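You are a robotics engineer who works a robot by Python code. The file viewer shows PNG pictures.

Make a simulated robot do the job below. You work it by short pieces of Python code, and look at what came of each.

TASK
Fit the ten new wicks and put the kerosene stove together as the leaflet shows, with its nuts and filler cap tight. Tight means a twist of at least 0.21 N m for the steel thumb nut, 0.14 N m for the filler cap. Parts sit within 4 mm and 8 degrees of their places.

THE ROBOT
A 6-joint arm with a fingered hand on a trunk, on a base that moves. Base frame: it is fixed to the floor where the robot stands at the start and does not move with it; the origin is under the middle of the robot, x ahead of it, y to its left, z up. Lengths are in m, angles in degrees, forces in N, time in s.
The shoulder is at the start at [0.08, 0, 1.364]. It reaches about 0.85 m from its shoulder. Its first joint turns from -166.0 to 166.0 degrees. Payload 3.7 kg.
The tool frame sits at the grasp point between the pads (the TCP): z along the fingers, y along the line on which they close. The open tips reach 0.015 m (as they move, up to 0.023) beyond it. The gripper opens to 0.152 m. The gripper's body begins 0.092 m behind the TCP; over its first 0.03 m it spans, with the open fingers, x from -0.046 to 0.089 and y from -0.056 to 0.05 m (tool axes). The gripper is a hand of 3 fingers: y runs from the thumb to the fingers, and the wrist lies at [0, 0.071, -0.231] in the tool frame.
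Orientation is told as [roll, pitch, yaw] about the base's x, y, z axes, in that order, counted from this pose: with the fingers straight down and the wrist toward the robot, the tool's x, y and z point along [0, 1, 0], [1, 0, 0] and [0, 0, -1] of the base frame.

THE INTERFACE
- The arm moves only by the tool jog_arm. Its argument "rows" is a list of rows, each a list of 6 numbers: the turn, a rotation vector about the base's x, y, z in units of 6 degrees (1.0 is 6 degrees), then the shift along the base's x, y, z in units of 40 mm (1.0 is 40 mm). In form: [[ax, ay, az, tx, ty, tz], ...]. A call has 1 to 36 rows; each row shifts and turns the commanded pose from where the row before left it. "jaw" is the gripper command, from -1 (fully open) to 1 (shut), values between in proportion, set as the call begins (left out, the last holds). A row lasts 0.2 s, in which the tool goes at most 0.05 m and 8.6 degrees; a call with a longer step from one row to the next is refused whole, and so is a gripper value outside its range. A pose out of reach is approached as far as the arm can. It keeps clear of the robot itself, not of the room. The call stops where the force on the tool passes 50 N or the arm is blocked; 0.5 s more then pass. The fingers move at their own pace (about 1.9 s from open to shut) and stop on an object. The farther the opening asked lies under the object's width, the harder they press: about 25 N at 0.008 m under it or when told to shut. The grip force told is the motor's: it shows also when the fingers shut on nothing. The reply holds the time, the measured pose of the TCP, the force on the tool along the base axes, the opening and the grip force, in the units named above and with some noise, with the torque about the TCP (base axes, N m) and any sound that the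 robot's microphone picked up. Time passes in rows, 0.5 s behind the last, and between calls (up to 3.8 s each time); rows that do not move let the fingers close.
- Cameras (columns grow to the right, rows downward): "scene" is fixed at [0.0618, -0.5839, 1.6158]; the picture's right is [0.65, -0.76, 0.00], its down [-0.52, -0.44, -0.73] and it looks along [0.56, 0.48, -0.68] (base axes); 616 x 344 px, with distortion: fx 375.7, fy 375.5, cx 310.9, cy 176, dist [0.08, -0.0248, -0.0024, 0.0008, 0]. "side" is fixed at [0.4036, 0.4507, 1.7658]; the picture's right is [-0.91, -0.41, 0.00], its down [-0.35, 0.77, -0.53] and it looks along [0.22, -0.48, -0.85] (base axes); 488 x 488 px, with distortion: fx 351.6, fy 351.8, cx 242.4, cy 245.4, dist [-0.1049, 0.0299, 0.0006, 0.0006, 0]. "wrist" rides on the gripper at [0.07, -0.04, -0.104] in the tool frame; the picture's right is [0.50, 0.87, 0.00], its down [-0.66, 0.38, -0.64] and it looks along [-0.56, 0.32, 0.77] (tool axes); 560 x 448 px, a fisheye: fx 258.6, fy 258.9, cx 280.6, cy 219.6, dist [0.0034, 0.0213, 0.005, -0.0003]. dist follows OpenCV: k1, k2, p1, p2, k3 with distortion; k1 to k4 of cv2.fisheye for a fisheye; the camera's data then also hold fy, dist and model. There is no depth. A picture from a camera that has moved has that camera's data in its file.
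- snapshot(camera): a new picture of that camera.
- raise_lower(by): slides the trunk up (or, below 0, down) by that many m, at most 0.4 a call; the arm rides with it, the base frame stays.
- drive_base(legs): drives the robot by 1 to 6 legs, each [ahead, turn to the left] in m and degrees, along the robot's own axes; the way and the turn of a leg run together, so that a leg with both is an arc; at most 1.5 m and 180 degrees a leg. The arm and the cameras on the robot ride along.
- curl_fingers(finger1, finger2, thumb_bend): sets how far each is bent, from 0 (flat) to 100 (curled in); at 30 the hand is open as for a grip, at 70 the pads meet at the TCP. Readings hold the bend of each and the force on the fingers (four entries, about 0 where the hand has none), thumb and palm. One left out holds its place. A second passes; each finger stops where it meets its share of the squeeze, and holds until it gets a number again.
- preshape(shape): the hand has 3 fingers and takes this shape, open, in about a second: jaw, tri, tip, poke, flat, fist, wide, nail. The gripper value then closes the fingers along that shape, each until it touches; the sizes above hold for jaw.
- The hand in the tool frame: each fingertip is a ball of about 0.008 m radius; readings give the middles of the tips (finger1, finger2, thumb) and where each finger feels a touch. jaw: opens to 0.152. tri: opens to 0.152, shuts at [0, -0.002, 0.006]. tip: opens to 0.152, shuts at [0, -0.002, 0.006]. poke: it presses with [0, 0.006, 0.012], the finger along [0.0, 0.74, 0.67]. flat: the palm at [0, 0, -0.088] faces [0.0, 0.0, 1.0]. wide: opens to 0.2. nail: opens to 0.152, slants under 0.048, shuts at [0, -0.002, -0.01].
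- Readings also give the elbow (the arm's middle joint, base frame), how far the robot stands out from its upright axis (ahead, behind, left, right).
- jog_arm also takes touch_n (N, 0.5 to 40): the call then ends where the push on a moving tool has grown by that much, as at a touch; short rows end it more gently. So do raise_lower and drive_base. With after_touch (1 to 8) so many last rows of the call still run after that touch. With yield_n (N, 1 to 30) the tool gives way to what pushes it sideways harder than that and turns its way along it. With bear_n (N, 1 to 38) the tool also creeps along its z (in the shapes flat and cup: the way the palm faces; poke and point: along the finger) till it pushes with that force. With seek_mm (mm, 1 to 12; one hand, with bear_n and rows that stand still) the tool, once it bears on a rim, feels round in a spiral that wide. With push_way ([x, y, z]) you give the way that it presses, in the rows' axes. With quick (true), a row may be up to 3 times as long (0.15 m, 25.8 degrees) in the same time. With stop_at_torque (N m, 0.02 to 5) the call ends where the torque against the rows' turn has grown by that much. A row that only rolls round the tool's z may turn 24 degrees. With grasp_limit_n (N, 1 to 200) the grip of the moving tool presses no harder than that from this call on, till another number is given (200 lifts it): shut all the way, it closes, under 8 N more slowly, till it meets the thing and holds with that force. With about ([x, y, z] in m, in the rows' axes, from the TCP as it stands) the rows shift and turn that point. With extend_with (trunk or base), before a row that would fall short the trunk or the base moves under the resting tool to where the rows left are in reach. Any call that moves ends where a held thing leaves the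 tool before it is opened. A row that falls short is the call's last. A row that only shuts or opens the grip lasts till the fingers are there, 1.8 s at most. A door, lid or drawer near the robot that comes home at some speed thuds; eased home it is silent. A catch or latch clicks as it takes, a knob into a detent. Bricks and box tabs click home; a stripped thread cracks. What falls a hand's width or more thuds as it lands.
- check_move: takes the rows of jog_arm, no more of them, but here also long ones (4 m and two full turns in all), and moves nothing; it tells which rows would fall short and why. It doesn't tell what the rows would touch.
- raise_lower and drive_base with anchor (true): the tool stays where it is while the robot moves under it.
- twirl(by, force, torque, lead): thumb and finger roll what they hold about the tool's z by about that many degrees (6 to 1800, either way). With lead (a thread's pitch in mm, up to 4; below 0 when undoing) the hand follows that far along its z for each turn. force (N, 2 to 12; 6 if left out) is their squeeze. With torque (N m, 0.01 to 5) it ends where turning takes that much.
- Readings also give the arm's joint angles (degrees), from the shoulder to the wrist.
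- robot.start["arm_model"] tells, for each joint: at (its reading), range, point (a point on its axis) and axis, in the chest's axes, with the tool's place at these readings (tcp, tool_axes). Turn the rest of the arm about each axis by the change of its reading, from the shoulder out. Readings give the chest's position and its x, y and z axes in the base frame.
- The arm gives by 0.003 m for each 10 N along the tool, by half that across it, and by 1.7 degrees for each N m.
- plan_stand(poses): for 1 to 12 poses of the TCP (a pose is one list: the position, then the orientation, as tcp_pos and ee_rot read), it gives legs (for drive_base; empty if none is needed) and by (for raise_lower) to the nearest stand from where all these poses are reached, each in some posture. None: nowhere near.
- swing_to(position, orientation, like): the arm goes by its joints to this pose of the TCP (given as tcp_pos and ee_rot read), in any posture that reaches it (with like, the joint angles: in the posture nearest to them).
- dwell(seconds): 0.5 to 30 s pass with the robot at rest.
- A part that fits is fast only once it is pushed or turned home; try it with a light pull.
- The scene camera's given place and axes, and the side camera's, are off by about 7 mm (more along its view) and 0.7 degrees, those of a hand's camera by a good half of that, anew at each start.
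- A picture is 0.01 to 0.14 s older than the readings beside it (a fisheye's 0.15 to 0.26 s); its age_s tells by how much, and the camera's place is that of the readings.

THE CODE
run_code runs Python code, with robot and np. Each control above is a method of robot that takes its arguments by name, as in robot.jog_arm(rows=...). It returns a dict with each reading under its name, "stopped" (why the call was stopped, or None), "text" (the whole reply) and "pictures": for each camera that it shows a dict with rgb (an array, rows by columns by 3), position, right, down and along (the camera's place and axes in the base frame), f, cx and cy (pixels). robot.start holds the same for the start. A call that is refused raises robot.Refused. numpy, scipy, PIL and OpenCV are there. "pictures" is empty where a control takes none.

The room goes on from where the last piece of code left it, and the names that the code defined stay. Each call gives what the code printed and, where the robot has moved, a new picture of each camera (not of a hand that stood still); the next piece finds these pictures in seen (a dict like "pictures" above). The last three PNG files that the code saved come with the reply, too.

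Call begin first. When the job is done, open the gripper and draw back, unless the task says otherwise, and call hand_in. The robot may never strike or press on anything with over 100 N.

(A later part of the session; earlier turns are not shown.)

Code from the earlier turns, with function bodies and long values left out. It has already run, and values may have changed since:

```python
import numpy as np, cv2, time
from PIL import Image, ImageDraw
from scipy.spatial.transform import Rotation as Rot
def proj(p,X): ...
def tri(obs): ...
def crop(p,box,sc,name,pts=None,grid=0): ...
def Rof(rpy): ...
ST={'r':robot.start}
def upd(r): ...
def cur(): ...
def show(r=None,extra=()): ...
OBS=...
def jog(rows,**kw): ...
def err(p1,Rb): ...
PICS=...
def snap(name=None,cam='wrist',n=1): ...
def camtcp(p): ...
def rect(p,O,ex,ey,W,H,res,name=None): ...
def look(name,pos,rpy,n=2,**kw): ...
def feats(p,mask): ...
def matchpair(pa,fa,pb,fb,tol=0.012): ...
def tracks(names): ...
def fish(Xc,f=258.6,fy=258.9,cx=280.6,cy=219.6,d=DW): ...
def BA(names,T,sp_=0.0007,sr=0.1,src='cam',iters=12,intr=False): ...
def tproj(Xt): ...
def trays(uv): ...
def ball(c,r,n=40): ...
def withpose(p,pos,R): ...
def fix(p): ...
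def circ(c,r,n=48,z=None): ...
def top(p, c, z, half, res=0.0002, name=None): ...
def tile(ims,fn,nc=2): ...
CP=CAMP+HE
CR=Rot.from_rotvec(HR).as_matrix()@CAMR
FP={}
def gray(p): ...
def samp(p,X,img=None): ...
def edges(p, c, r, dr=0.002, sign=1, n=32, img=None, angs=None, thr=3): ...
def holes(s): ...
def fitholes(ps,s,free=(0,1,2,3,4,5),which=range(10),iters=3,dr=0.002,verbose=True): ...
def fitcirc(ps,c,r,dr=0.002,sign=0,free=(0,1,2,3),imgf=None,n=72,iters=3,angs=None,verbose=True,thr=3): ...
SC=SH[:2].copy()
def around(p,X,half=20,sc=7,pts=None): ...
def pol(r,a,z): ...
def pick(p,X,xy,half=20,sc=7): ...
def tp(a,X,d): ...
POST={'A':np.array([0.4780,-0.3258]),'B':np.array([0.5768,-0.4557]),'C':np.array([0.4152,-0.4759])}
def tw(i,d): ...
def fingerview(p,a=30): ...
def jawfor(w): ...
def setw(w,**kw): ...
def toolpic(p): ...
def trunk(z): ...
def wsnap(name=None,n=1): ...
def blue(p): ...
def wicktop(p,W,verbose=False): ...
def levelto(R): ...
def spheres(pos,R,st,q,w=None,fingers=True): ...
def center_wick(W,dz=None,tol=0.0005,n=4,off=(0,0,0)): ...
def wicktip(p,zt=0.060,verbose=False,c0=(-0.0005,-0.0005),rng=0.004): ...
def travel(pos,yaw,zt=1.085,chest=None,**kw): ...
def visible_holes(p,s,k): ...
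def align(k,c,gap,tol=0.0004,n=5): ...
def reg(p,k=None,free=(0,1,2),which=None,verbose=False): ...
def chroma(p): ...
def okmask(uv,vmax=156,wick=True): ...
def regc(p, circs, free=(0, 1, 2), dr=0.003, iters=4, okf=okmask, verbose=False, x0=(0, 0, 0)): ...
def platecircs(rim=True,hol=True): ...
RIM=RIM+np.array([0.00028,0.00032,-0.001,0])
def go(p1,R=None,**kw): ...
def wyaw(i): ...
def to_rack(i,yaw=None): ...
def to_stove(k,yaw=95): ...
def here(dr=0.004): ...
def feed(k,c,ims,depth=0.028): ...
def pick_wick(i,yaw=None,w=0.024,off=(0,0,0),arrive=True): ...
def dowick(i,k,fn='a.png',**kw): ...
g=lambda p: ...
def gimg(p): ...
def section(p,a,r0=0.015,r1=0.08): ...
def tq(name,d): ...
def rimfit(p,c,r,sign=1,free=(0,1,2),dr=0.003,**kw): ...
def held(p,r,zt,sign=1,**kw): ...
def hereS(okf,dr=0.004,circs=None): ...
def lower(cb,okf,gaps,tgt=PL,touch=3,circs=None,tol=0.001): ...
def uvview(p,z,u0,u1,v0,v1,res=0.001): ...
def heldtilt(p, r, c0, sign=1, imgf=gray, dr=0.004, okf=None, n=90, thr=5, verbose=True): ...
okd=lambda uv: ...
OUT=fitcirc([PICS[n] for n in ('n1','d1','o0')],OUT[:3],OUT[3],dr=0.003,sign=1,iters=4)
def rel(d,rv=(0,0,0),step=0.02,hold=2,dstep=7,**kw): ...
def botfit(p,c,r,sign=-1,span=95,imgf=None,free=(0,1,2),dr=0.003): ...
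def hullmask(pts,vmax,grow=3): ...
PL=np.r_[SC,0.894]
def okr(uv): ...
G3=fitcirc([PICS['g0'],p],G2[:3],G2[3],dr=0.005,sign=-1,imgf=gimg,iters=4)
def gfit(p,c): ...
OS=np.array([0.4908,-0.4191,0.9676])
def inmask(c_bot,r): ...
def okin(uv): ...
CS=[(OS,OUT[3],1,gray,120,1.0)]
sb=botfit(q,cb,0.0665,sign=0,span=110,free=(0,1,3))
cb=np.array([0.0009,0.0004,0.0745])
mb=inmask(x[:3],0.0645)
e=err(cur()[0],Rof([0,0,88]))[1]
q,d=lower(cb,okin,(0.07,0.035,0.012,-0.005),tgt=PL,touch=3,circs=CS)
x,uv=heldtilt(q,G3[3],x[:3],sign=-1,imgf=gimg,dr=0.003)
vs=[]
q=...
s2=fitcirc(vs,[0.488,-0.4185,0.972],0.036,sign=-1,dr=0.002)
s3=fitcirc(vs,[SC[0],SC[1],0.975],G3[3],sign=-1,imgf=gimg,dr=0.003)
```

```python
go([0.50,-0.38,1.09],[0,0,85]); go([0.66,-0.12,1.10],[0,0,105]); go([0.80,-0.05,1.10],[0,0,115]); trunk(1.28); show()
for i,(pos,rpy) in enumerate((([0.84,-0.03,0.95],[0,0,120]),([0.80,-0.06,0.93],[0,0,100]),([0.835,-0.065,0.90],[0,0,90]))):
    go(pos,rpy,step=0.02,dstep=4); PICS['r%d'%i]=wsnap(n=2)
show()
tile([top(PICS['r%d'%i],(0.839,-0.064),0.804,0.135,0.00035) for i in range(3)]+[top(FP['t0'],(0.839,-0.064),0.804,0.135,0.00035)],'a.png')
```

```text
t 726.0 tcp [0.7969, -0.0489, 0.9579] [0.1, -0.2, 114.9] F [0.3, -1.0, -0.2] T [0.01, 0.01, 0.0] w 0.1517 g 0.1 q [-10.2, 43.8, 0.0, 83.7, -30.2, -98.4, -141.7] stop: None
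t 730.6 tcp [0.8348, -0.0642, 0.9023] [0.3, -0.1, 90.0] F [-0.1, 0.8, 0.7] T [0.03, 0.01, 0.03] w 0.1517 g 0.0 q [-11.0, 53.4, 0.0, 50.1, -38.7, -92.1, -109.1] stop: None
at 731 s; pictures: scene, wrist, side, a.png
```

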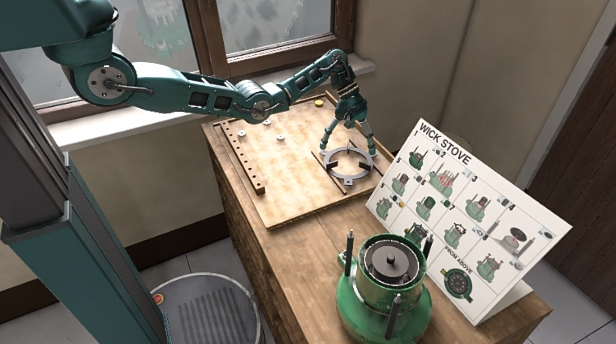

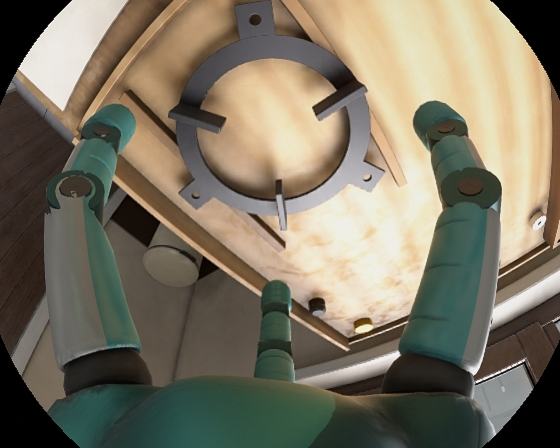

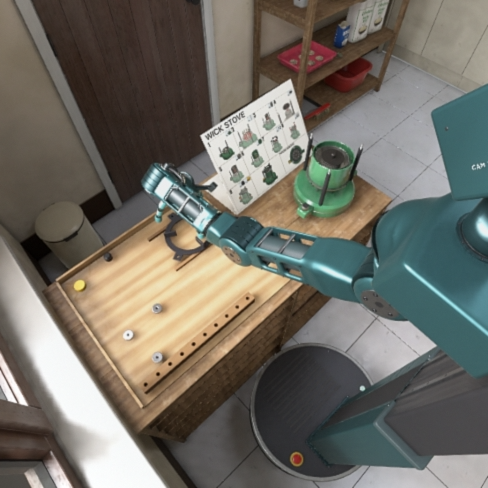

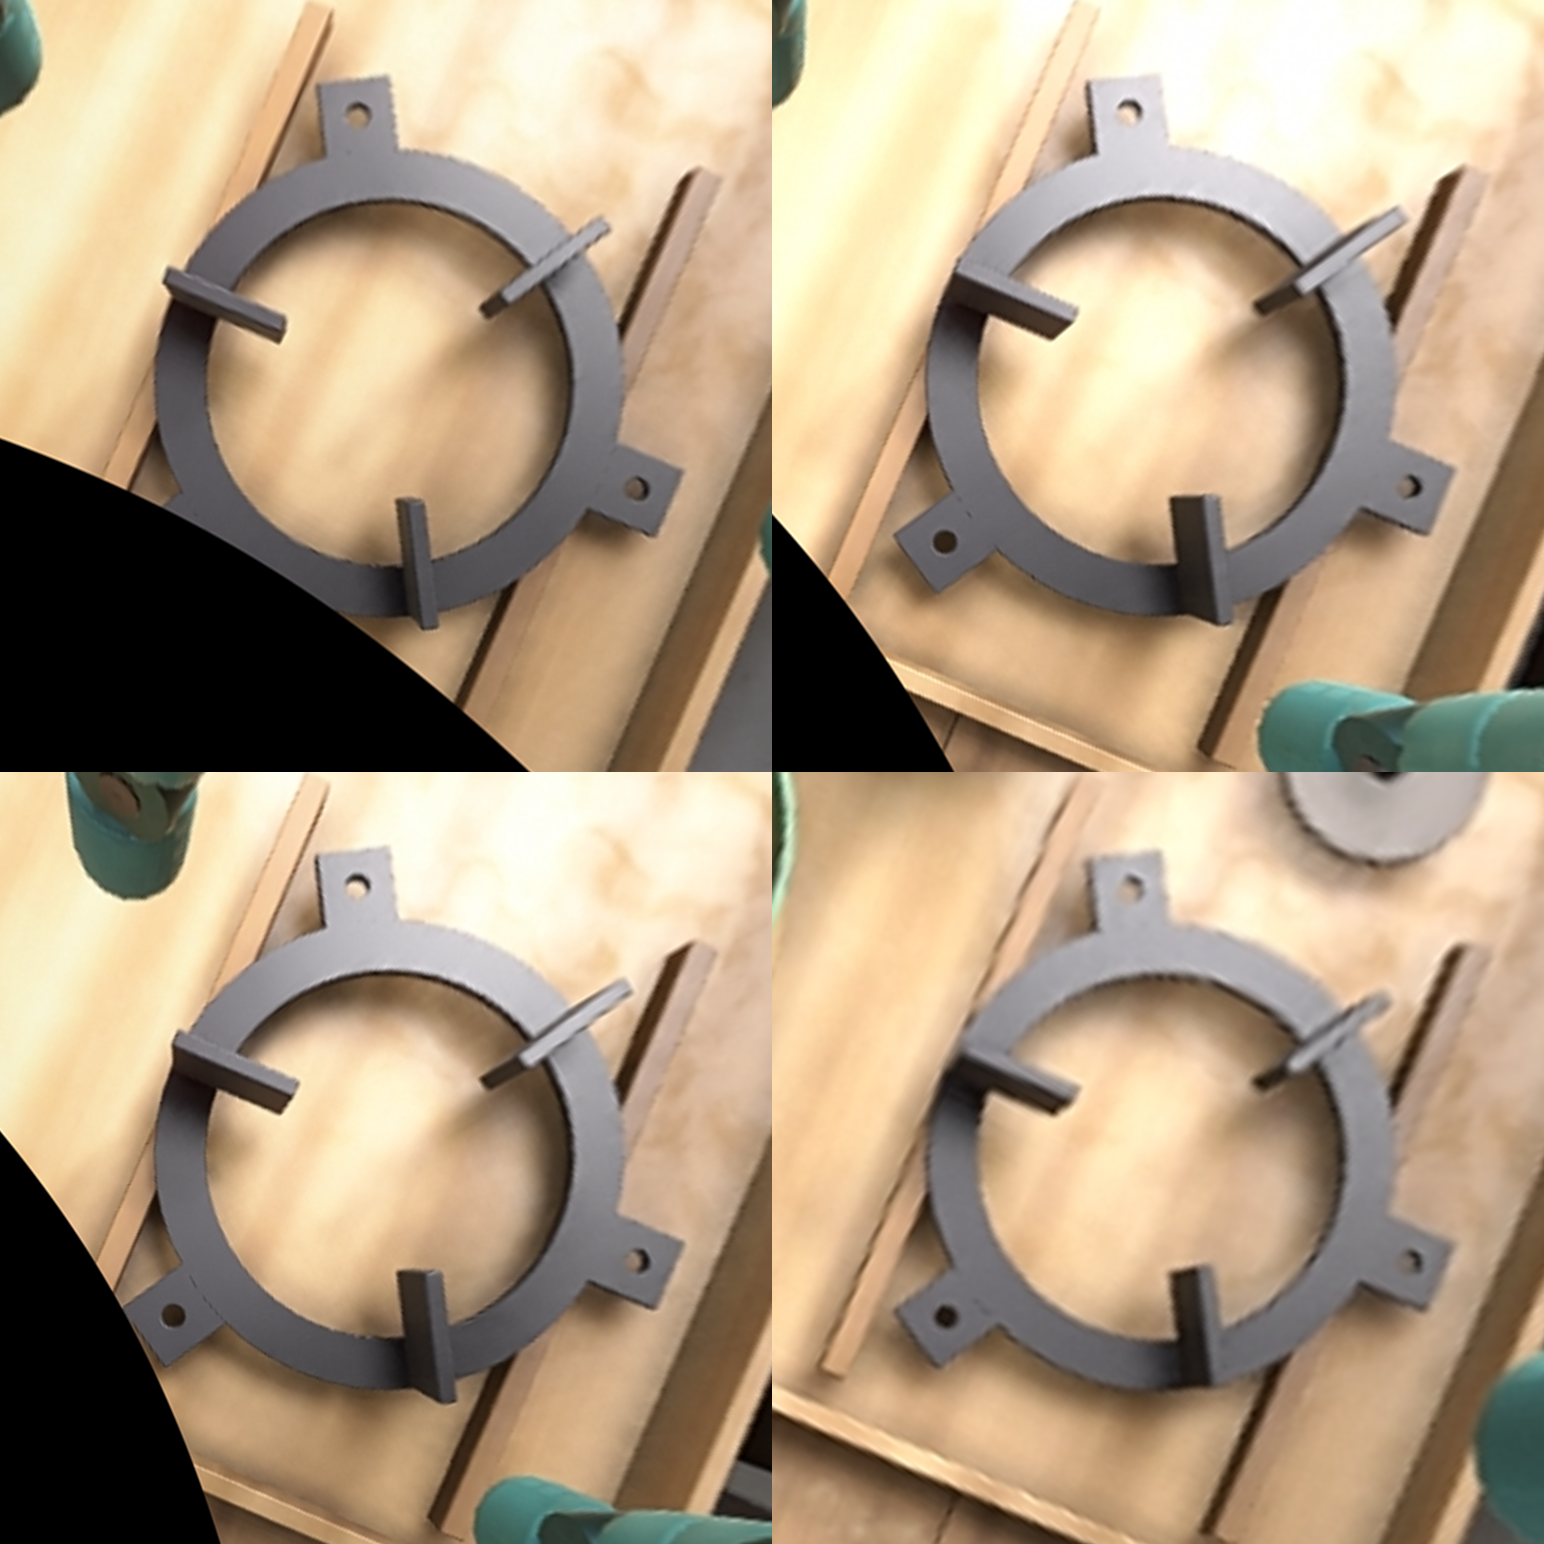

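```python
ps=[PICS['r%d'%i] for i in range(3)]+[PICS['d0'],PICS['n0']]
RO=fitcirc(ps,[0.8409,-0.0627,0.804],0.082,sign=1,imgf=chroma,dr=0.003,n=120)
RI=fitcirc(ps,[0.8409,-0.0627,0.804],0.064,sign=-1,imgf=chroma,dr=0.003,n=120)
LH=[]
for a in (97,-23.5,216):
    s=fitcirc(ps[1:3] if a==216 else ps[:3],[0.8409+0.094*np.cos(np.radians(a)),-0.0627+0.094*np.sin(np.radians(a)),0.804],0.0045,sign=-1,imgf=chroma,dr=0.002,free=(0,1,3),n=24); LH.append(s)
    print(np.hypot(*(s[:2]-RO[:2])),np.degrees(np.arctan2(*(s[:2]-RO[:2])[::-1])))
def ptop(n,xy,z=0.804,c=(0.839,-0.064),half=0.135,res=0.00035):
    xy=np.array(xy)%772; return PICS[n],proj(PICS[n],[c[0]-half+xy[0]*res,c[1]+half-xy[1]*res,z])[0]
for d_ in (dict(r0=(606,222),r1=(1403,212),r2=(628,986)),dict(r0=(167,274),r1=(958,265),r2=(178,1038)),dict(r0=(430,628),r1=(1225,622),r2=(449,1401))):
    Y,e=tri([ptop(n,xy) for n,xy in d_.items()]); print('fin top outer',Y,e,np.hypot(*(Y[:2]-RO[:2])),np.degrees(np.arctan2(*(Y[:2]-RO[:2])[::-1])))
r=upd(robot.preshape(shape='wide')); print(r['gripper_width'],r['fingertips'])
for j in (-0.85,-0.65):
    r=jog([[0]*6],jaw=j,grasp_limit_n=15); r=upd(robot.dwell(seconds=0.5)); print(j,r['gripper_width'],r['fingertips'])
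Image.fromarray(np.array(fingerview(snap()))).save('a.png')
```

```text
circ [ 0.8393 -0.0634  0.8067  0.0807] n 406 med 0.458
circ [ 0.8394 -0.0633  0.8047  0.064 ] n 473 med 0.287
circ [0.829  0.0308 0.804  0.004 ] n 72 med 0.213
0.09474458559483363 96.20407256185236
circ [ 0.9265 -0.0998  0.804   0.0038] n 72 med 0.217
0.09449877528122465 -22.663379054107814
circ [ 0.7645 -0.1189  0.804   0.0036] n 48 med 0.16
0.09310611463884799 -143.44499127959207
fin top outer [ 0.9047 -0.0148  0.829 ] [0.15, 0.69, 0.65] 0.0814939548149768 36.596334941654106
fin top outer [ 0.7664 -0.0311  0.8288] [0.27, 0.75, 0.57] 0.07973299661890128 156.06352161123687
fin top outer [ 0.8488 -0.142   0.8306] [0.51, 0.76, 0.33] 0.07921506683392993 -83.09401567134847
0.1956 [[0.0939, 0.0538, -0.0083], [-0.0943, 0.0542, -0.008], [0.0003, -0.1094, -0.0108]]
-0.85 0.1835 [[0.0866, 0.0495, -0.0046], [-0.0873, 0.0499, -0.0053], [0.0004, -0.0994, -0.0039]]
-0.65 0.1644 [[0.0783, 0.0451, 0.0012], [-0.0779, 0.045, 0.0017], [0.0004, -0.0906, 0.0027]]
at 735 s; pictures: scene, wrist, side, a.png
```

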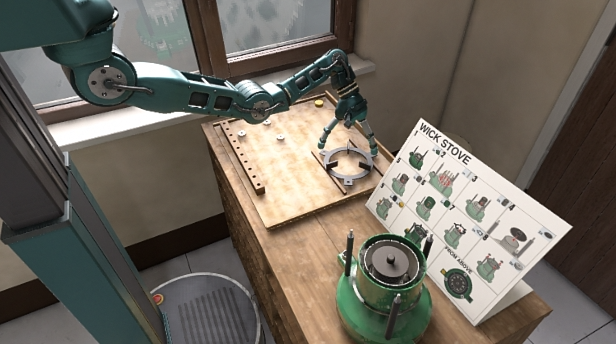

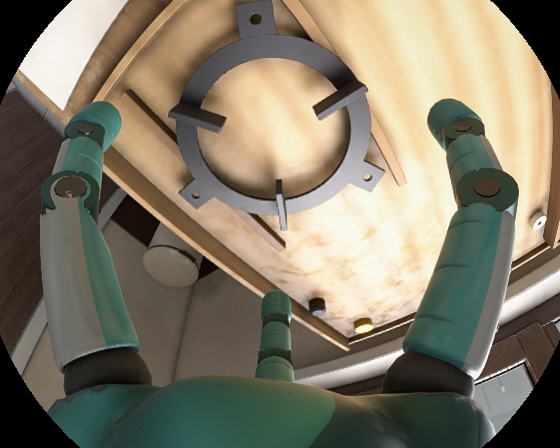

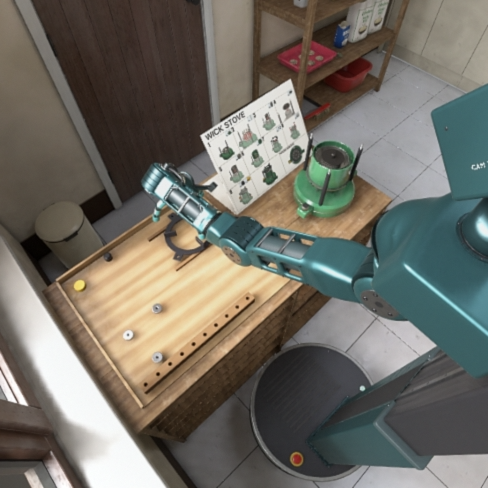

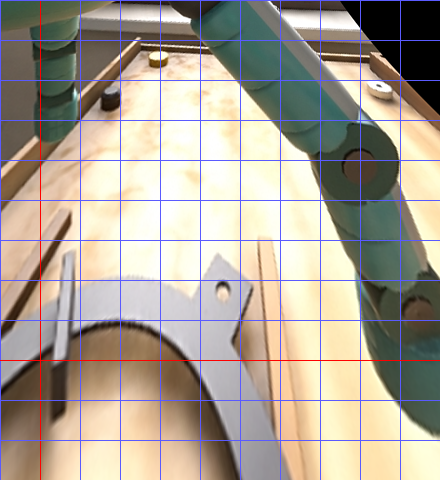

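```python
del OBS['ring']
RC=np.array([0.8394,-0.0633,0.8047])
jog([[0]*6],jaw=-0.85)
go([0.8394,-0.0633,0.95],[0,0,96.5],step=0.02); trunk(1.21); show()
go([0.8394,-0.0633,0.86],[0,0,96.5],step=0.015)
def rfit(p,c): return fitcirc([p],c,RI[3],sign=-1,imgf=chroma,dr=0.003,n=120,free=(0,1,2))
p=wsnap(); s=rfit(p,RC); d=s[:3]-p['tp']; print(d*1000); e=err(cur()[0],Rof([0,0,96.5]))[1]; print(e)
r=rel([d[0],d[1],d[2]+0.019],e,step=0.005,touch_n=3,hold=3); show(); p=wsnap(); s=rfit(p,s[:3]); d=s[:3]-p['tp']; print(d*1000)
tips=np.array(ST['r']['fingertips'])
crop(p,(30,0,530,340),2.5,'a.png',np.vstack([proj(p,circ(s[:3],s[3],40)),tproj(np.vstack([ball(c,0.008,16) for c in tips]))]));
```

```text
t 738.5 tcp [0.8382, -0.0643, 0.8815] [-0.3, 0.1, 96.6] F [0.3, -0.3, -0.3] T [0.0, 0.01, 0.01] w 0.184 g 0.0 q [-10.9, 54.1, 0.0, 59.2, -37.3, -95.5, -119.8] stop: None
circ [ 0.8395 -0.0637  0.8039  0.064 ] n 117 med 0.144
[ -1.2344  -1.0785 -52.6423]
[-0.2866 -0.1336 -0.1003]
t 741.8 tcp [0.839, -0.0659, 0.8251] [-0.1, 0.0, 96.6] F [0.7, 0.2, 0.3] T [-0.01, 0.0, -0.01] w 0.184 g 0.1 q [-10.8, 51.7, 0.0, 52.1, -37.1, -88.0, -114.2] stop: None
circ [ 0.8404 -0.0643  0.8047  0.064 ] n 115 med 0.143
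[  0.8321   1.976  -20.1997]
at 742 s; pictures: scene, wrist, side, a.png
```

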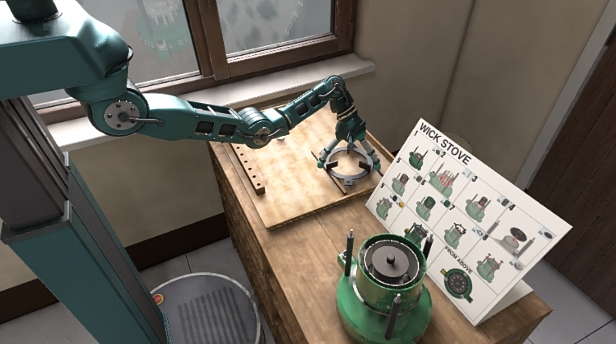

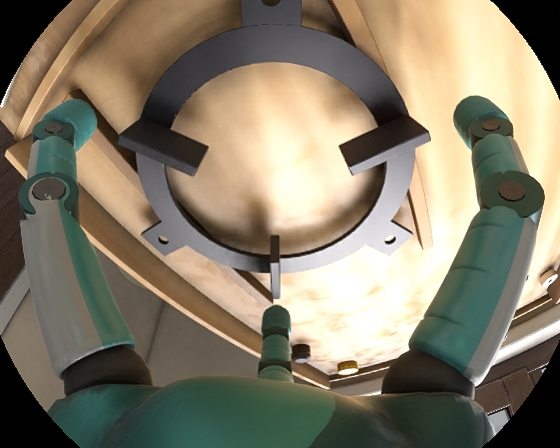

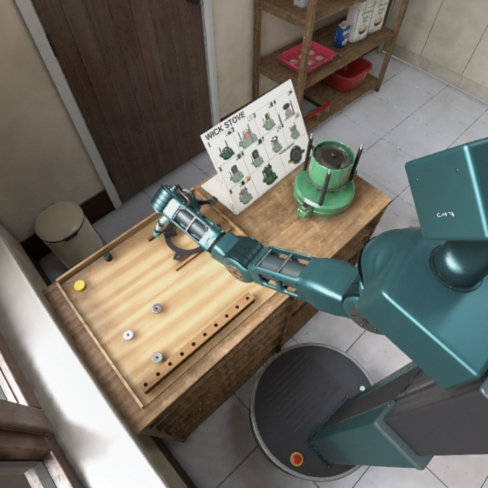

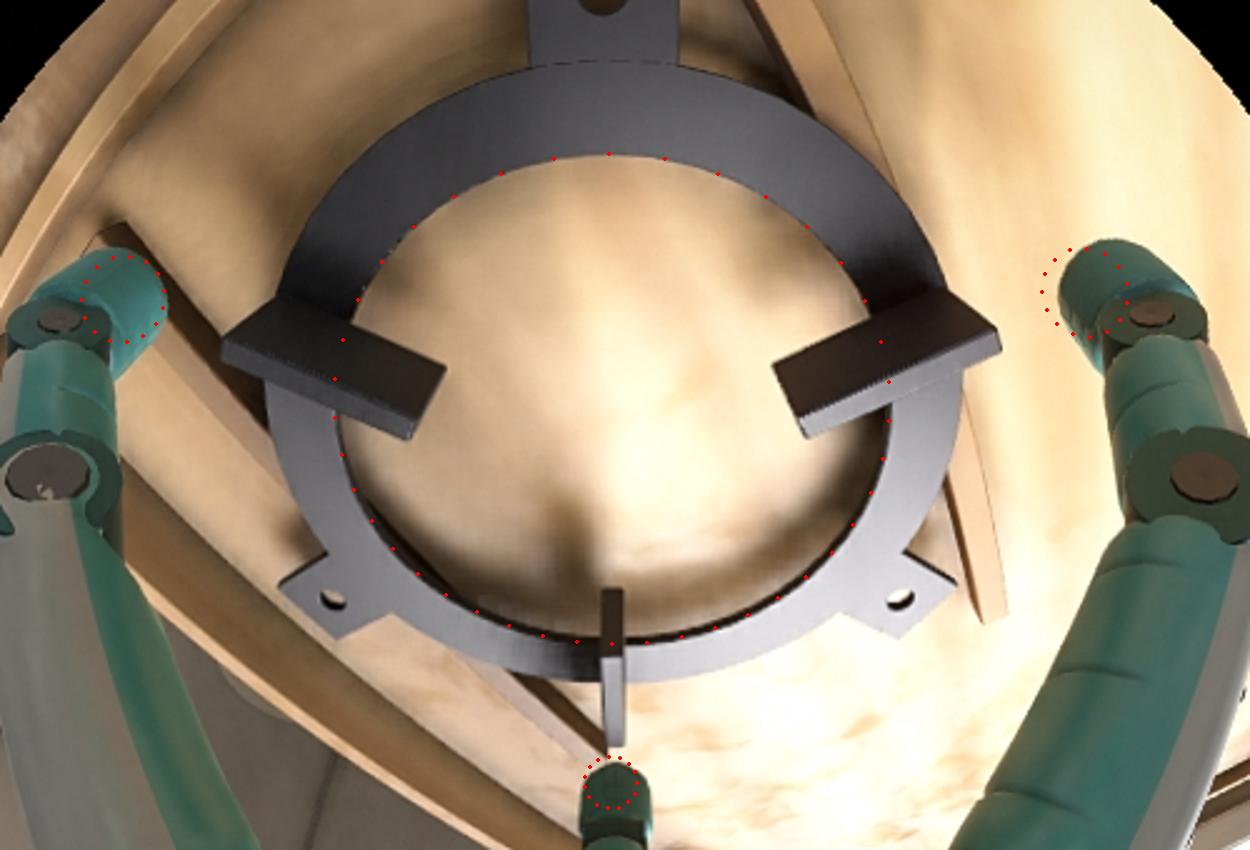

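```python
rel([0.0016,0.0007,-0.002],hold=3)
jog([[0]*6],jaw=-0.68,grasp_limit_n=15); show(extra=('finger forces',))
jog([[0]*6],jaw=1,grasp_limit_n=15); r=upd(robot.dwell(seconds=0.8)); show(extra=('finger forces','mean force','fingertips','touch'))
p1=wsnap()
r=rel([0,0,0.012],step=0.003,hold=3); r=upd(robot.dwell(seconds=1)); show(extra=('finger forces','mean force','touch'))
p=wsnap(); x,uv=heldtilt(p,RI[3],[0,0.001,0.018],sign=-1,imgf=chroma,dr=0.004,n=120)
crop(p,(30,0,530,340),2.5,'a.png',uv);
```

```text
t 744.2 tcp [0.8401, -0.0655, 0.8237] [0.0, -0.1, 96.6] F [0.6, 0.3, -0.7] T [0.01, 0.04, 0.0] w 0.1672 g 0.1 q [-10.8, 51.8, 0.0, 51.3, -37.1, -87.4, -113.7] stop: None ('finger forces', [0.1, 0.0, 0.1, 0.0, 0.1, 0.1])
t 745.9 tcp [0.8405, -0.0636, 0.8241] [-0.1, 0.0, 96.6] F [-0.5, -0.2, 1.1] T [0.0, -0.02, 0.03] w 0.1592 g 14.7 q [-10.9, 51.8, 0.0, 51.4, -37.2, -87.5, -113.8] stop: None ('finger forces', [14.2, 15.3, 0.1, 0.1, 14.6, 0.0]) ('mean force', [0.1, 0.01, 1.17]) ('fingertips', [[0.075, 0.0432, 0.0038], [-0.0768, 0.0441, 0.0037], [-0.0003, -0.087, 0.004]]) ('touch', [[0.0705, 0.0403, -0.0048], [-0.0696, 0.0411, -0.0045], [0.0004, -0.0811, -0.0031]])
t 748.8 tcp [0.8395, -0.0661, 0.8348] [0.0, -0.1, 96.6] F [-0.7, -0.5, -4.2] T [0.0, 0.04, -0.01] w 0.1587 g 14.5 q [-10.8, 52.3, 0.0, 53.1, -37.1, -89.2, -115.1] stop: None ('finger forces', [14.4, 14.5, 0.0, 0.0, 15.0, 0.1]) ('mean force', [-0.19, 0.32, -3.97]) ('touch', [[0.0694, 0.0405, -0.004], [-0.0711, 0.041, -0.0038], [-0.0008, -0.0809, -0.003]])
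held [ 0.   1.5 18.7] tilt [-0.3  0.2] 107 0.11
at 749 s; pictures: scene, wrist, side, a.png
```

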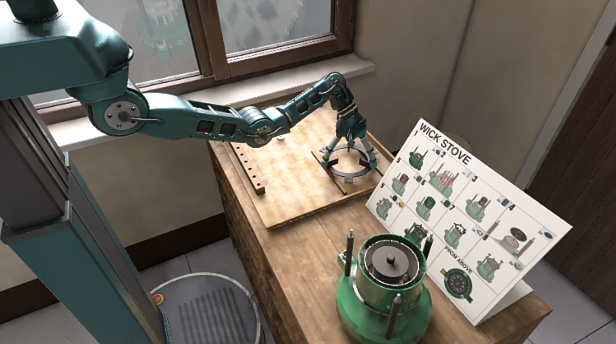

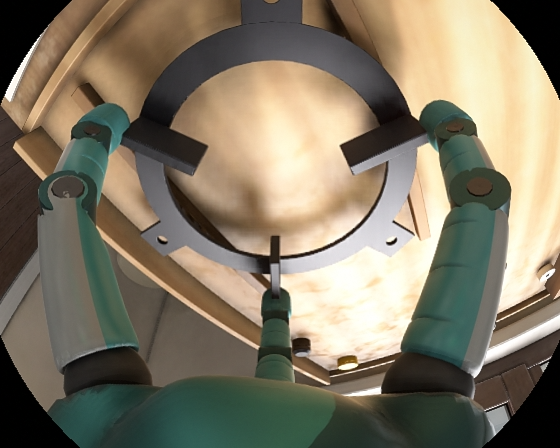

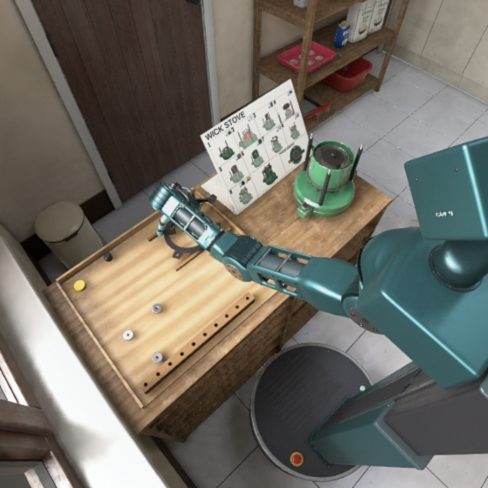

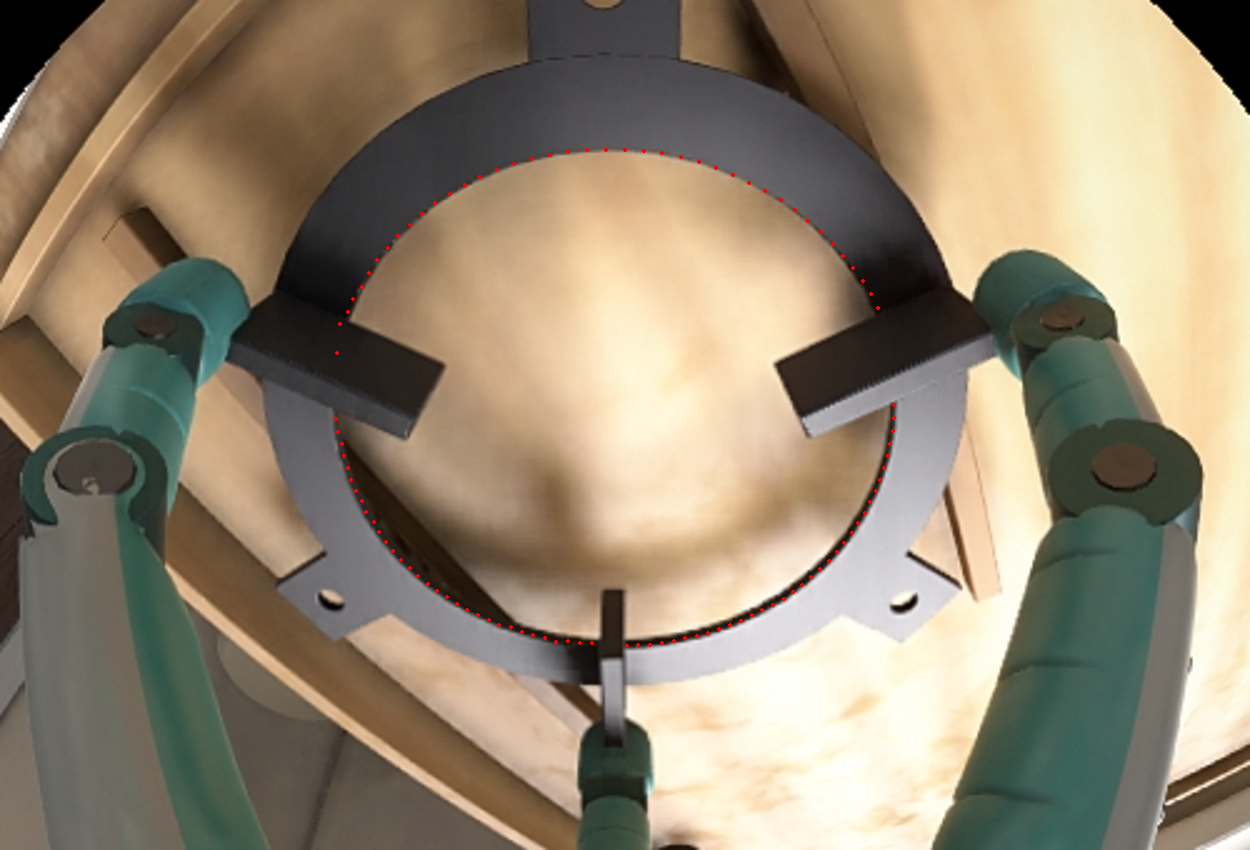

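```python
r=upd(robot.dwell(seconds=5)); p=wsnap(n=2); x2,uv=heldtilt(p,RI[3],x[:3],sign=-1,imgf=chroma,dr=0.003,n=120)
assert abs(x2[2]-x[2])<0.0007
def lugs(p,x,verbose=True):
    Rm=Rot.from_rotvec([x[3],x[4],0]).as_matrix(); qq=toolpic(p); Rc=CR@Rm; qq.update(position=Rm.T@(CP-x[:3]),right=Rc[0],down=Rc[1],along=Rc[2])
    ims=[]
    for a in (-30,90,210):
        c=np.array([0.094*np.cos(np.radians(a)),0.094*np.sin(np.radians(a)),0])
        im=Image.fromarray(rect(qq,c-[0.015,0.015,0],[1,0,0],[0,1,0],0.03-1e-9,0.03-1e-9,0.00006)); dr=ImageDraw.Draw(im)
        dr.ellipse([250-75,250-75,250+75,250+75],outline=(255,0,0)); ims.append(im)
    return ims
tile(lugs(p,x2),'a.png',3)
rel([0,0,0.06],step=0.012); trunk(1.42); show(extra=('finger forces',))
go([0.70,-0.11,1.09],[0,0,97],step=0.02); p=wsnap(); x3,uv=heldtilt(p,RI[3],x[:3],sign=-1,imgf=chroma,dr=0.003,n=120); show()
```

```text
held [ 0.1  1.8 18.8] tilt [-0.7  0. ] 106 0.11
t 758.7 tcp [0.8398, -0.0639, 1.1023] [0.0, -0.1, 96.6] F [0.1, 0.1, -4.4] T [0.0, -0.03, 0.04] w 0.1604 g 15.1 q [-11.1, 55.3, 0.0, 59.9, -37.5, -97.3, -121.0] stop: None ('finger forces', [11.9, 13.2, 0.1, 0.0, 15.1, 0.0])
held [ 0.6  2.7 18.7] tilt [-0.1  0.2] 111 0.15
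t 761.4 tcp [0.6985, -0.1126, 1.09] [0.1, 0.3, 96.6] F [0.3, -0.7, -5.3] T [0.0, -0.01, 0.02] w 0.1604 g 14.6 q [-0.5, 35.2, 0.0, 100.2, -35.9, -108.2, -140.6] stop: None
at 761 s; pictures: scene, wrist, side, a.png
```

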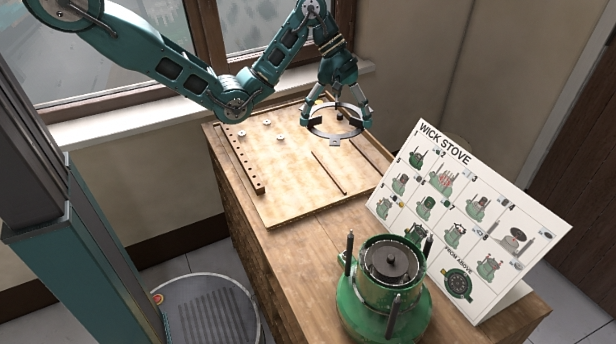

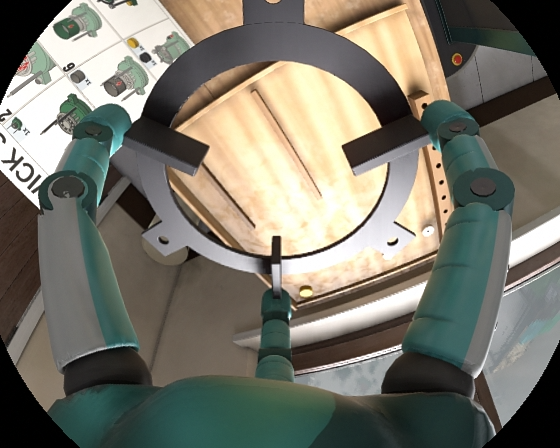

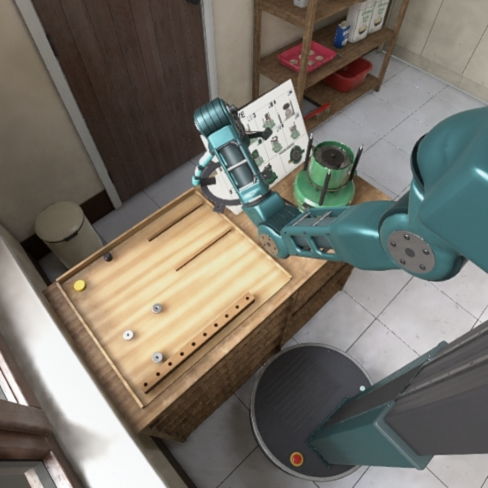

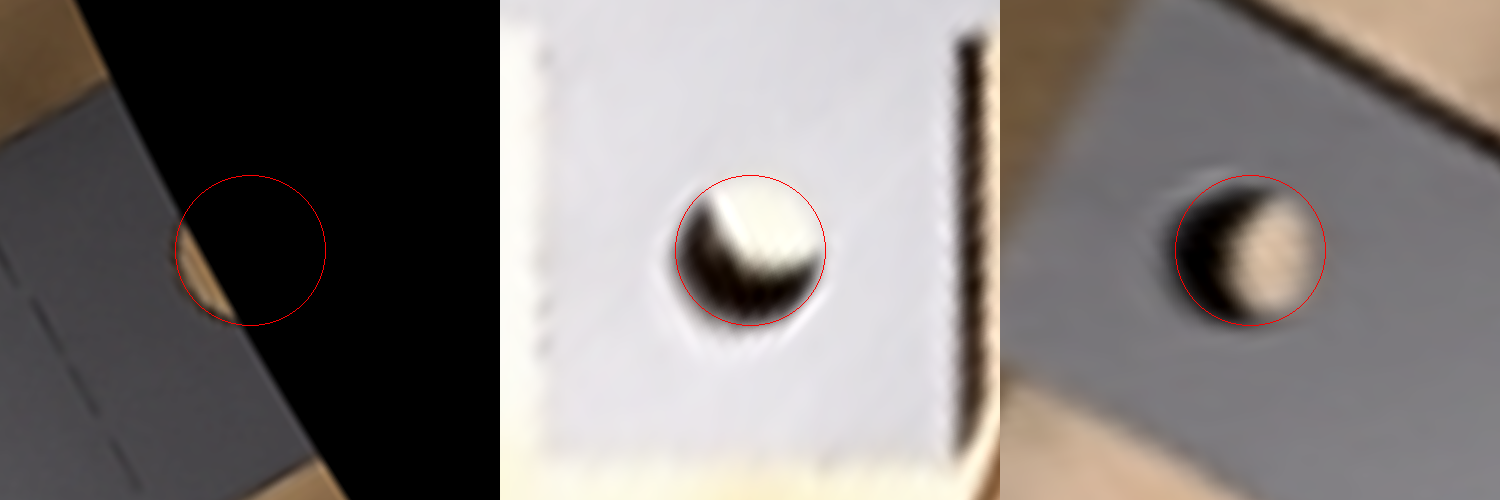

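```python
YR=97.15
go([SC[0],SC[1],1.07],[0,0,YR],step=0.02); go([SC[0],SC[1],1.045],[0,0,YR],step=0.008); show()
def okring(uv):
    i=np.clip(np.round(uv).astype(int),0,[559,447]); return (mb[i[:,1],i[:,0]]>0)
def ringstate(x,draw='a.png'):
    global mb
    p=wsnap(n=2); x,uv=heldtilt(p,RI[3],x[:3],sign=0,imgf=gray,dr=0.002,n=120,okf=lambda uv:(uv[:,1]>175)|(uv[:,1]<110))
    mb=inmask(x[:3],0.061); mb[112:178,:215]=0; mb[112:178,335:]=0; mb[230:,266:286]=0
    q=regc(p,CS,dr=0.004,okf=okring,verbose=True)
    Rm=Rot.from_rotvec([x[3],x[4],0]).as_matrix(); out=[]; pts=[]
    for a,k in ((90,'A'),(210,'B'),(-30,'C')):
        h=q['tp']+q['tR']@(x[:3]+Rm@[0.094*np.cos(np.radians(a)),0.094*np.sin(np.radians(a)),0]); out.append(np.r_[POST[k],1.0056]-h)
        pts+= [np.r_[POST[k],1.0056],np.r_[POST[k],0.9866]]
    out=np.array(out); print(' stud-hole mm',(out*1000).round(1).tolist())
    if draw: crop(q,(120,0,430,300),4,draw,np.vstack([q['edge'],uv,proj(q,pts)]))
    return q,x,out
q,x,out=ringstate(x3)
```

```text
t 769.0 tcp [0.4915, -0.4203, 1.0448] [0.0, -0.2, 97.5] F [0.1, 0.5, -4.7] T [0.0, -0.01, -0.03] w 0.1604 g 15.1 q [44.3, 45.1, 0.0, 68.8, -9.1, -74.9, -166.9] stop: None
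held [-0.1  2.9 18.2] tilt [-0.4  0.5] 91 0.11
reg shift [ 0.4  -0.08 -0.5 ] n 81 med 0.149
 stud-hole mm [[-1.5, -1.8, -20.9], [-1.5, -2.3, -19.1], [-1.6, -1.7, -20.3]]
at 769 s; pictures: scene, wrist, side, a.png
```

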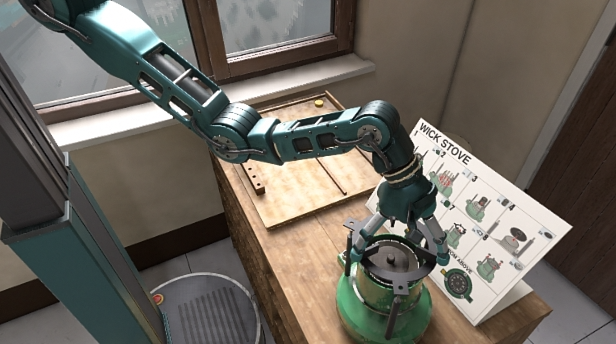

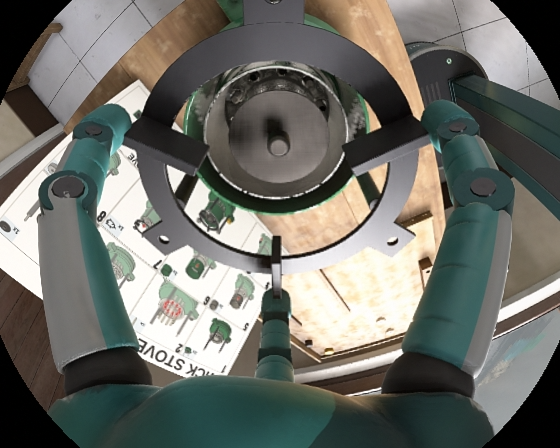

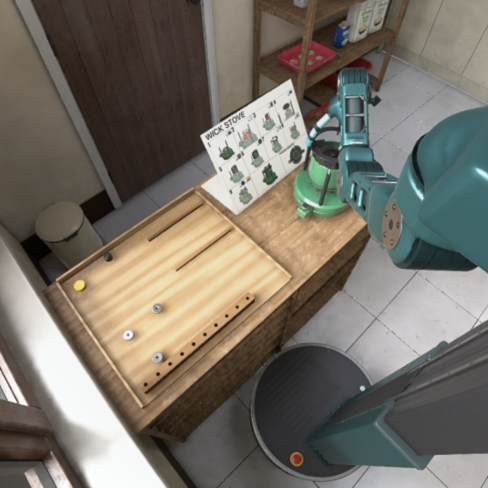

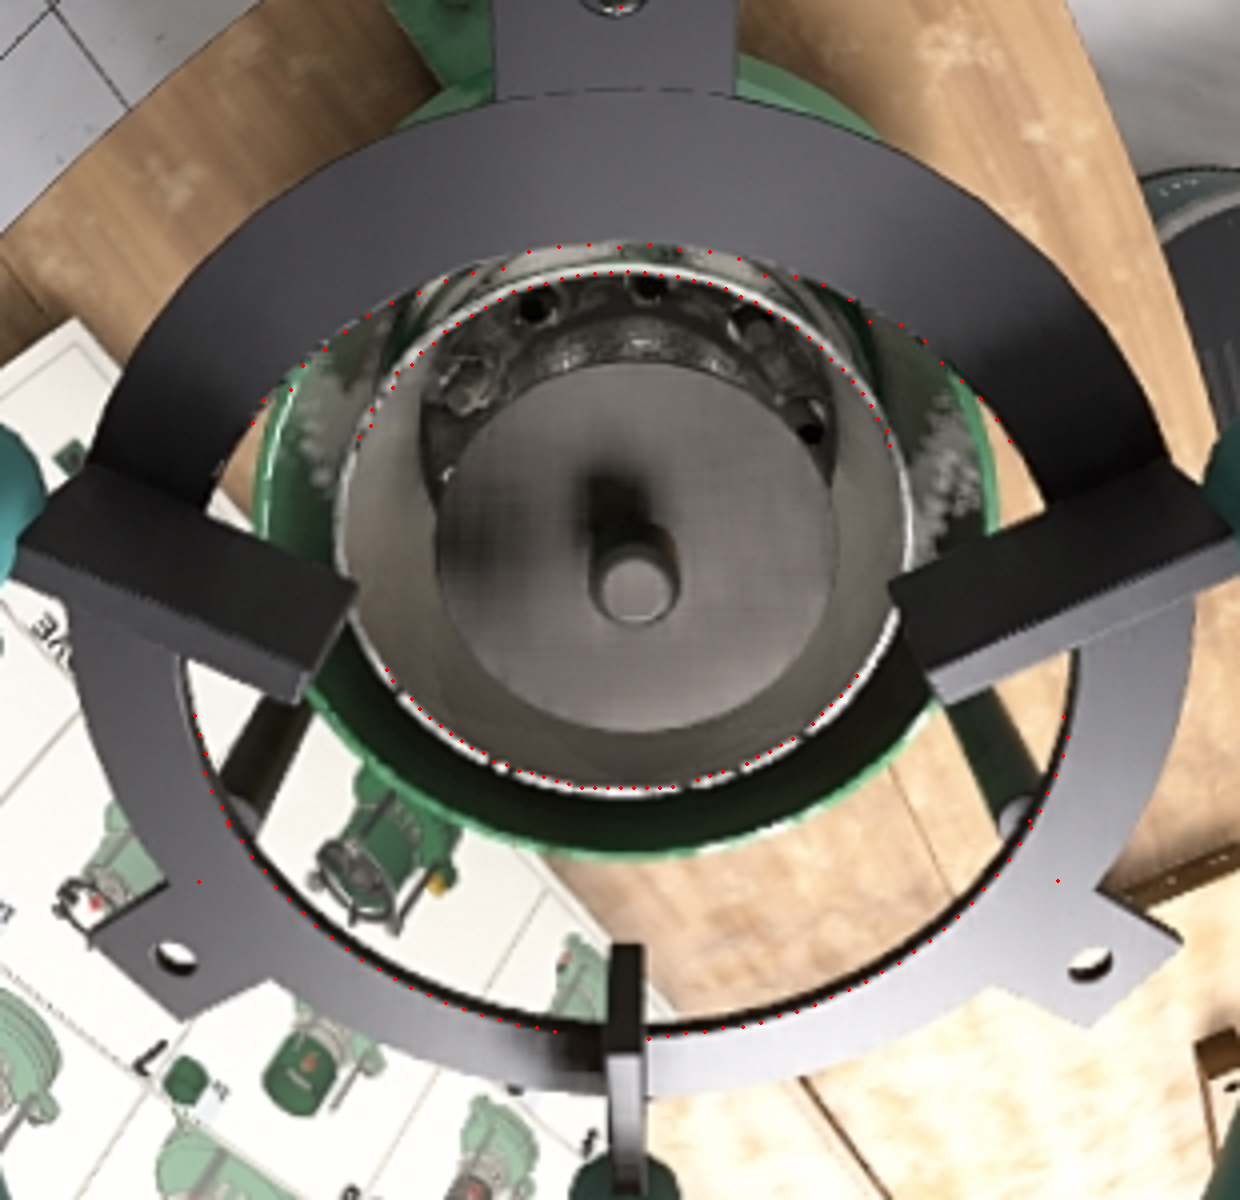

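```python
for it in range(5):
    d=out.mean(0)
    if np.hypot(*d[:2])<0.0007 and -0.012<d[2]<-0.0065: break
    rel([d[0],d[1],d[2]+0.009],step=0.004,hold=3,touch_n=3); q,x,out=ringstate(x,None)
d=out.mean(0)
r=rel([d[0]*.6,d[1]*.6,d[2]-0.006],step=0.002,touch_n=2.5,hold=3); show(extra=('mean force',)); q,x,out=ringstate(x)
```

```text
held [-0.1  3.  18.2] tilt [-0.2  0.5] 90 0.14
reg shift [-0.14 -0.42  1.24] n 79 med 0.151
 stud-hole mm [[0.3, -0.8, -10.6], [0.1, -1.5, -9.3], [-0.1, -0.6, -10.2]]
held [-0.   2.9 18.2] tilt [-0.4  0.5] 91 0.13
reg shift [ 0.55 -0.35  0.28] n 77 med 0.117
 stud-hole mm [[0.0, -0.2, -9.9], [-0.2, -0.8, -8.3], [-0.4, 0.1, -9.5]]
t 774.7 tcp [0.4892, -0.421, 1.0185] [0.0, -0.2, 97.5] F [0.1, -0.7, -4.4] T [-0.02, 0.0, 0.0] w 0.1603 g 14.6 q [44.5, 43.8, 0.0, 65.5, -9.2, -70.4, -166.3] stop: None ('mean force', [-0.14, 0.06, -4.25])
held [-0.3  3.6 18.5] tilt [0.1 0.5] 91 0.15
reg shift [-0.84 -1.12  1.2 ] n 67 med 0.095
 stud-hole mm [[0.4, -1.4, 6.6], [0.4, -1.9, 7.0], [0.3, -1.2, 6.0]]
at 775 s; pictures: scene, wrist, side, a.png
```

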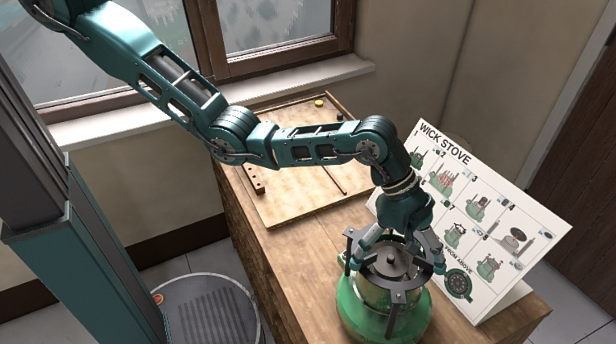

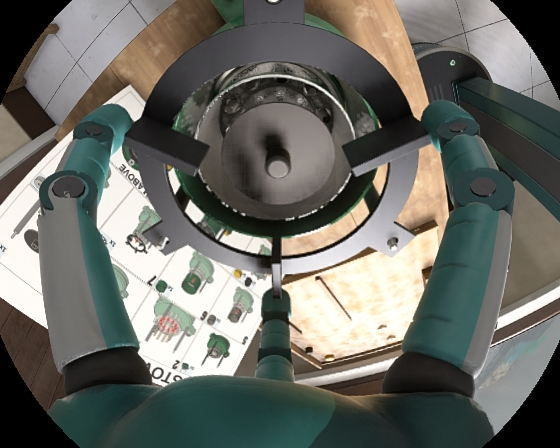

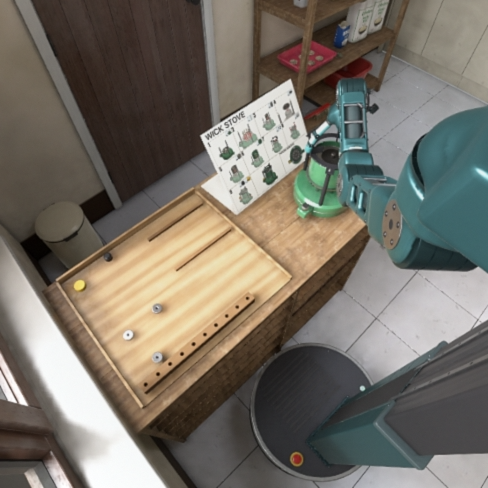

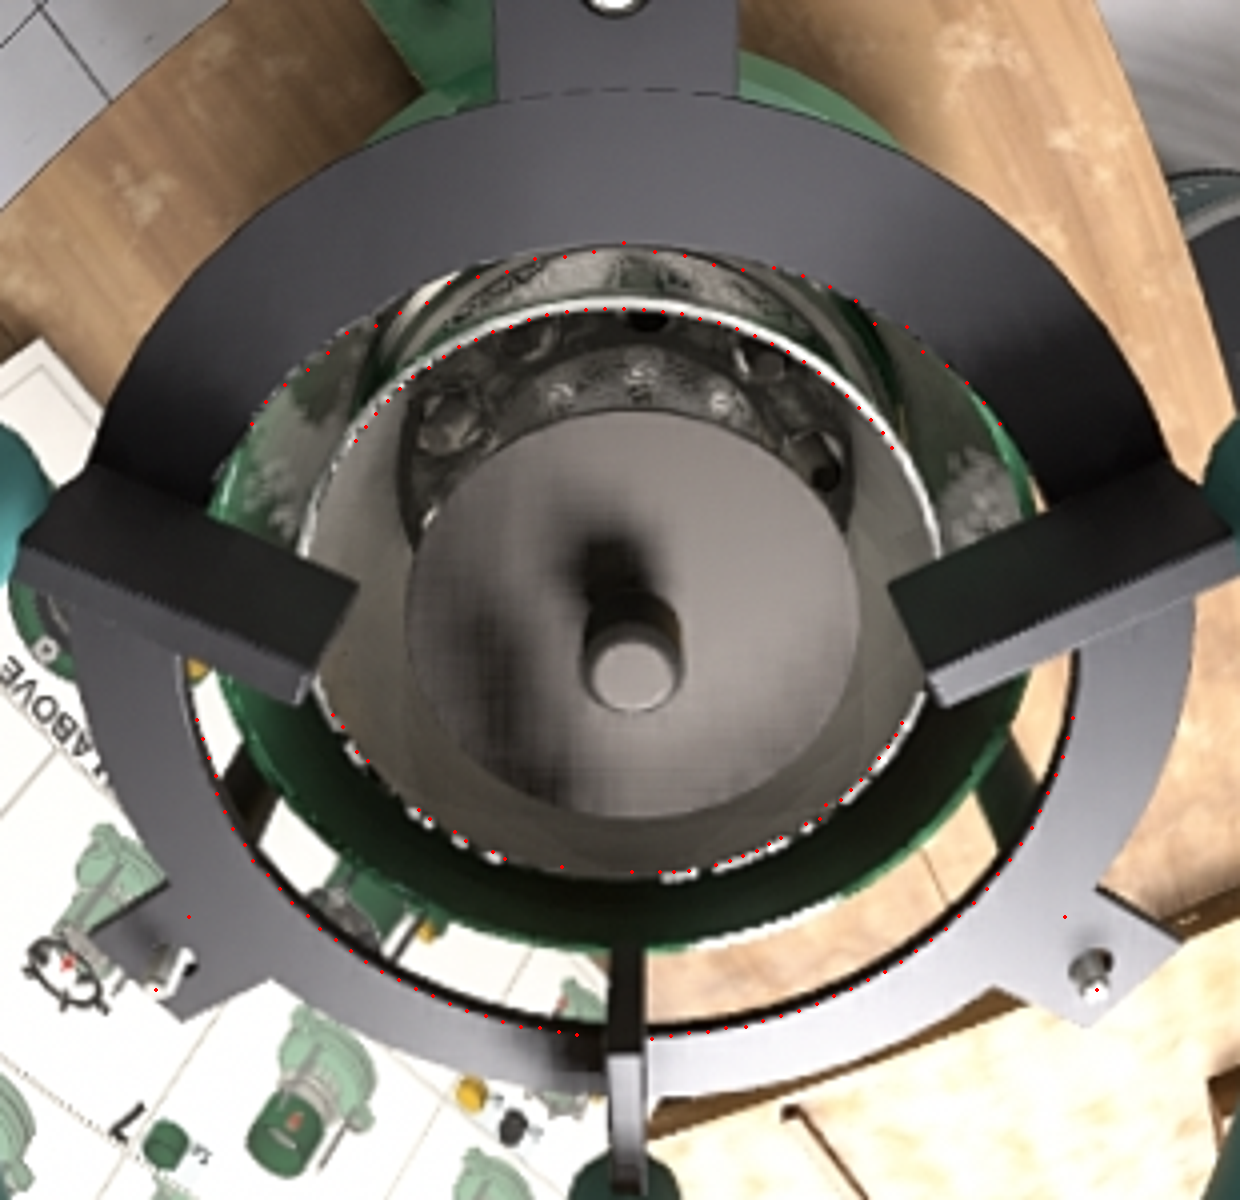

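```python
r=rel([0.0003,-0.0008,-0.014],step=0.0015,touch_n=6,hold=3); r=upd(robot.dwell(seconds=0.8)); show(extra=('mean force',)); q,x,out=ringstate(x,None)
assert out[:,2].min()>0.012
jog([[0]*6],jaw=-0.85); rel([0,0,0.06],step=0.008,hold=3); show()
p=wsnap(n=2); PICS['ring_on']=p
crop(p,(110,0,440,260),4,'a.png');
```

```text
t 778.0 tcp [0.4893, -0.4227, 1.0097] [-0.2, -0.1, 97.4] F [-0.3, 0.4, -2.4] T [-0.05, -0.11, -0.15] w 0.1605 g 14.5 q [44.7, 43.8, 0.0, 63.4, -9.0, -68.2, -166.1] stop: None ('mean force', [-0.3, 1.53, -2.17])
held [-0.4  3.4 18.2] tilt [-0.2  0.3] 90 0.11
reg shift [ 0.53 -0.4   1.79] n 43 med 0.091
 stud-hole mm [[0.4, 0.5, 15.4], [-0.1, -0.4, 15.9], [-0.3, 0.8, 15.8]]
t 781.7 tcp [0.489, -0.4218, 1.07] [-0.1, -0.1, 97.6] F [0.5, -0.1, 0.3] T [-0.01, -0.04, 0.01] w 0.1866 g 0.0 q [44.6, 47.1, 0.0, 70.2, -8.5, -78.3, -168.0] stop: None
at 782 s; pictures: scene, wrist, side, a.png
```

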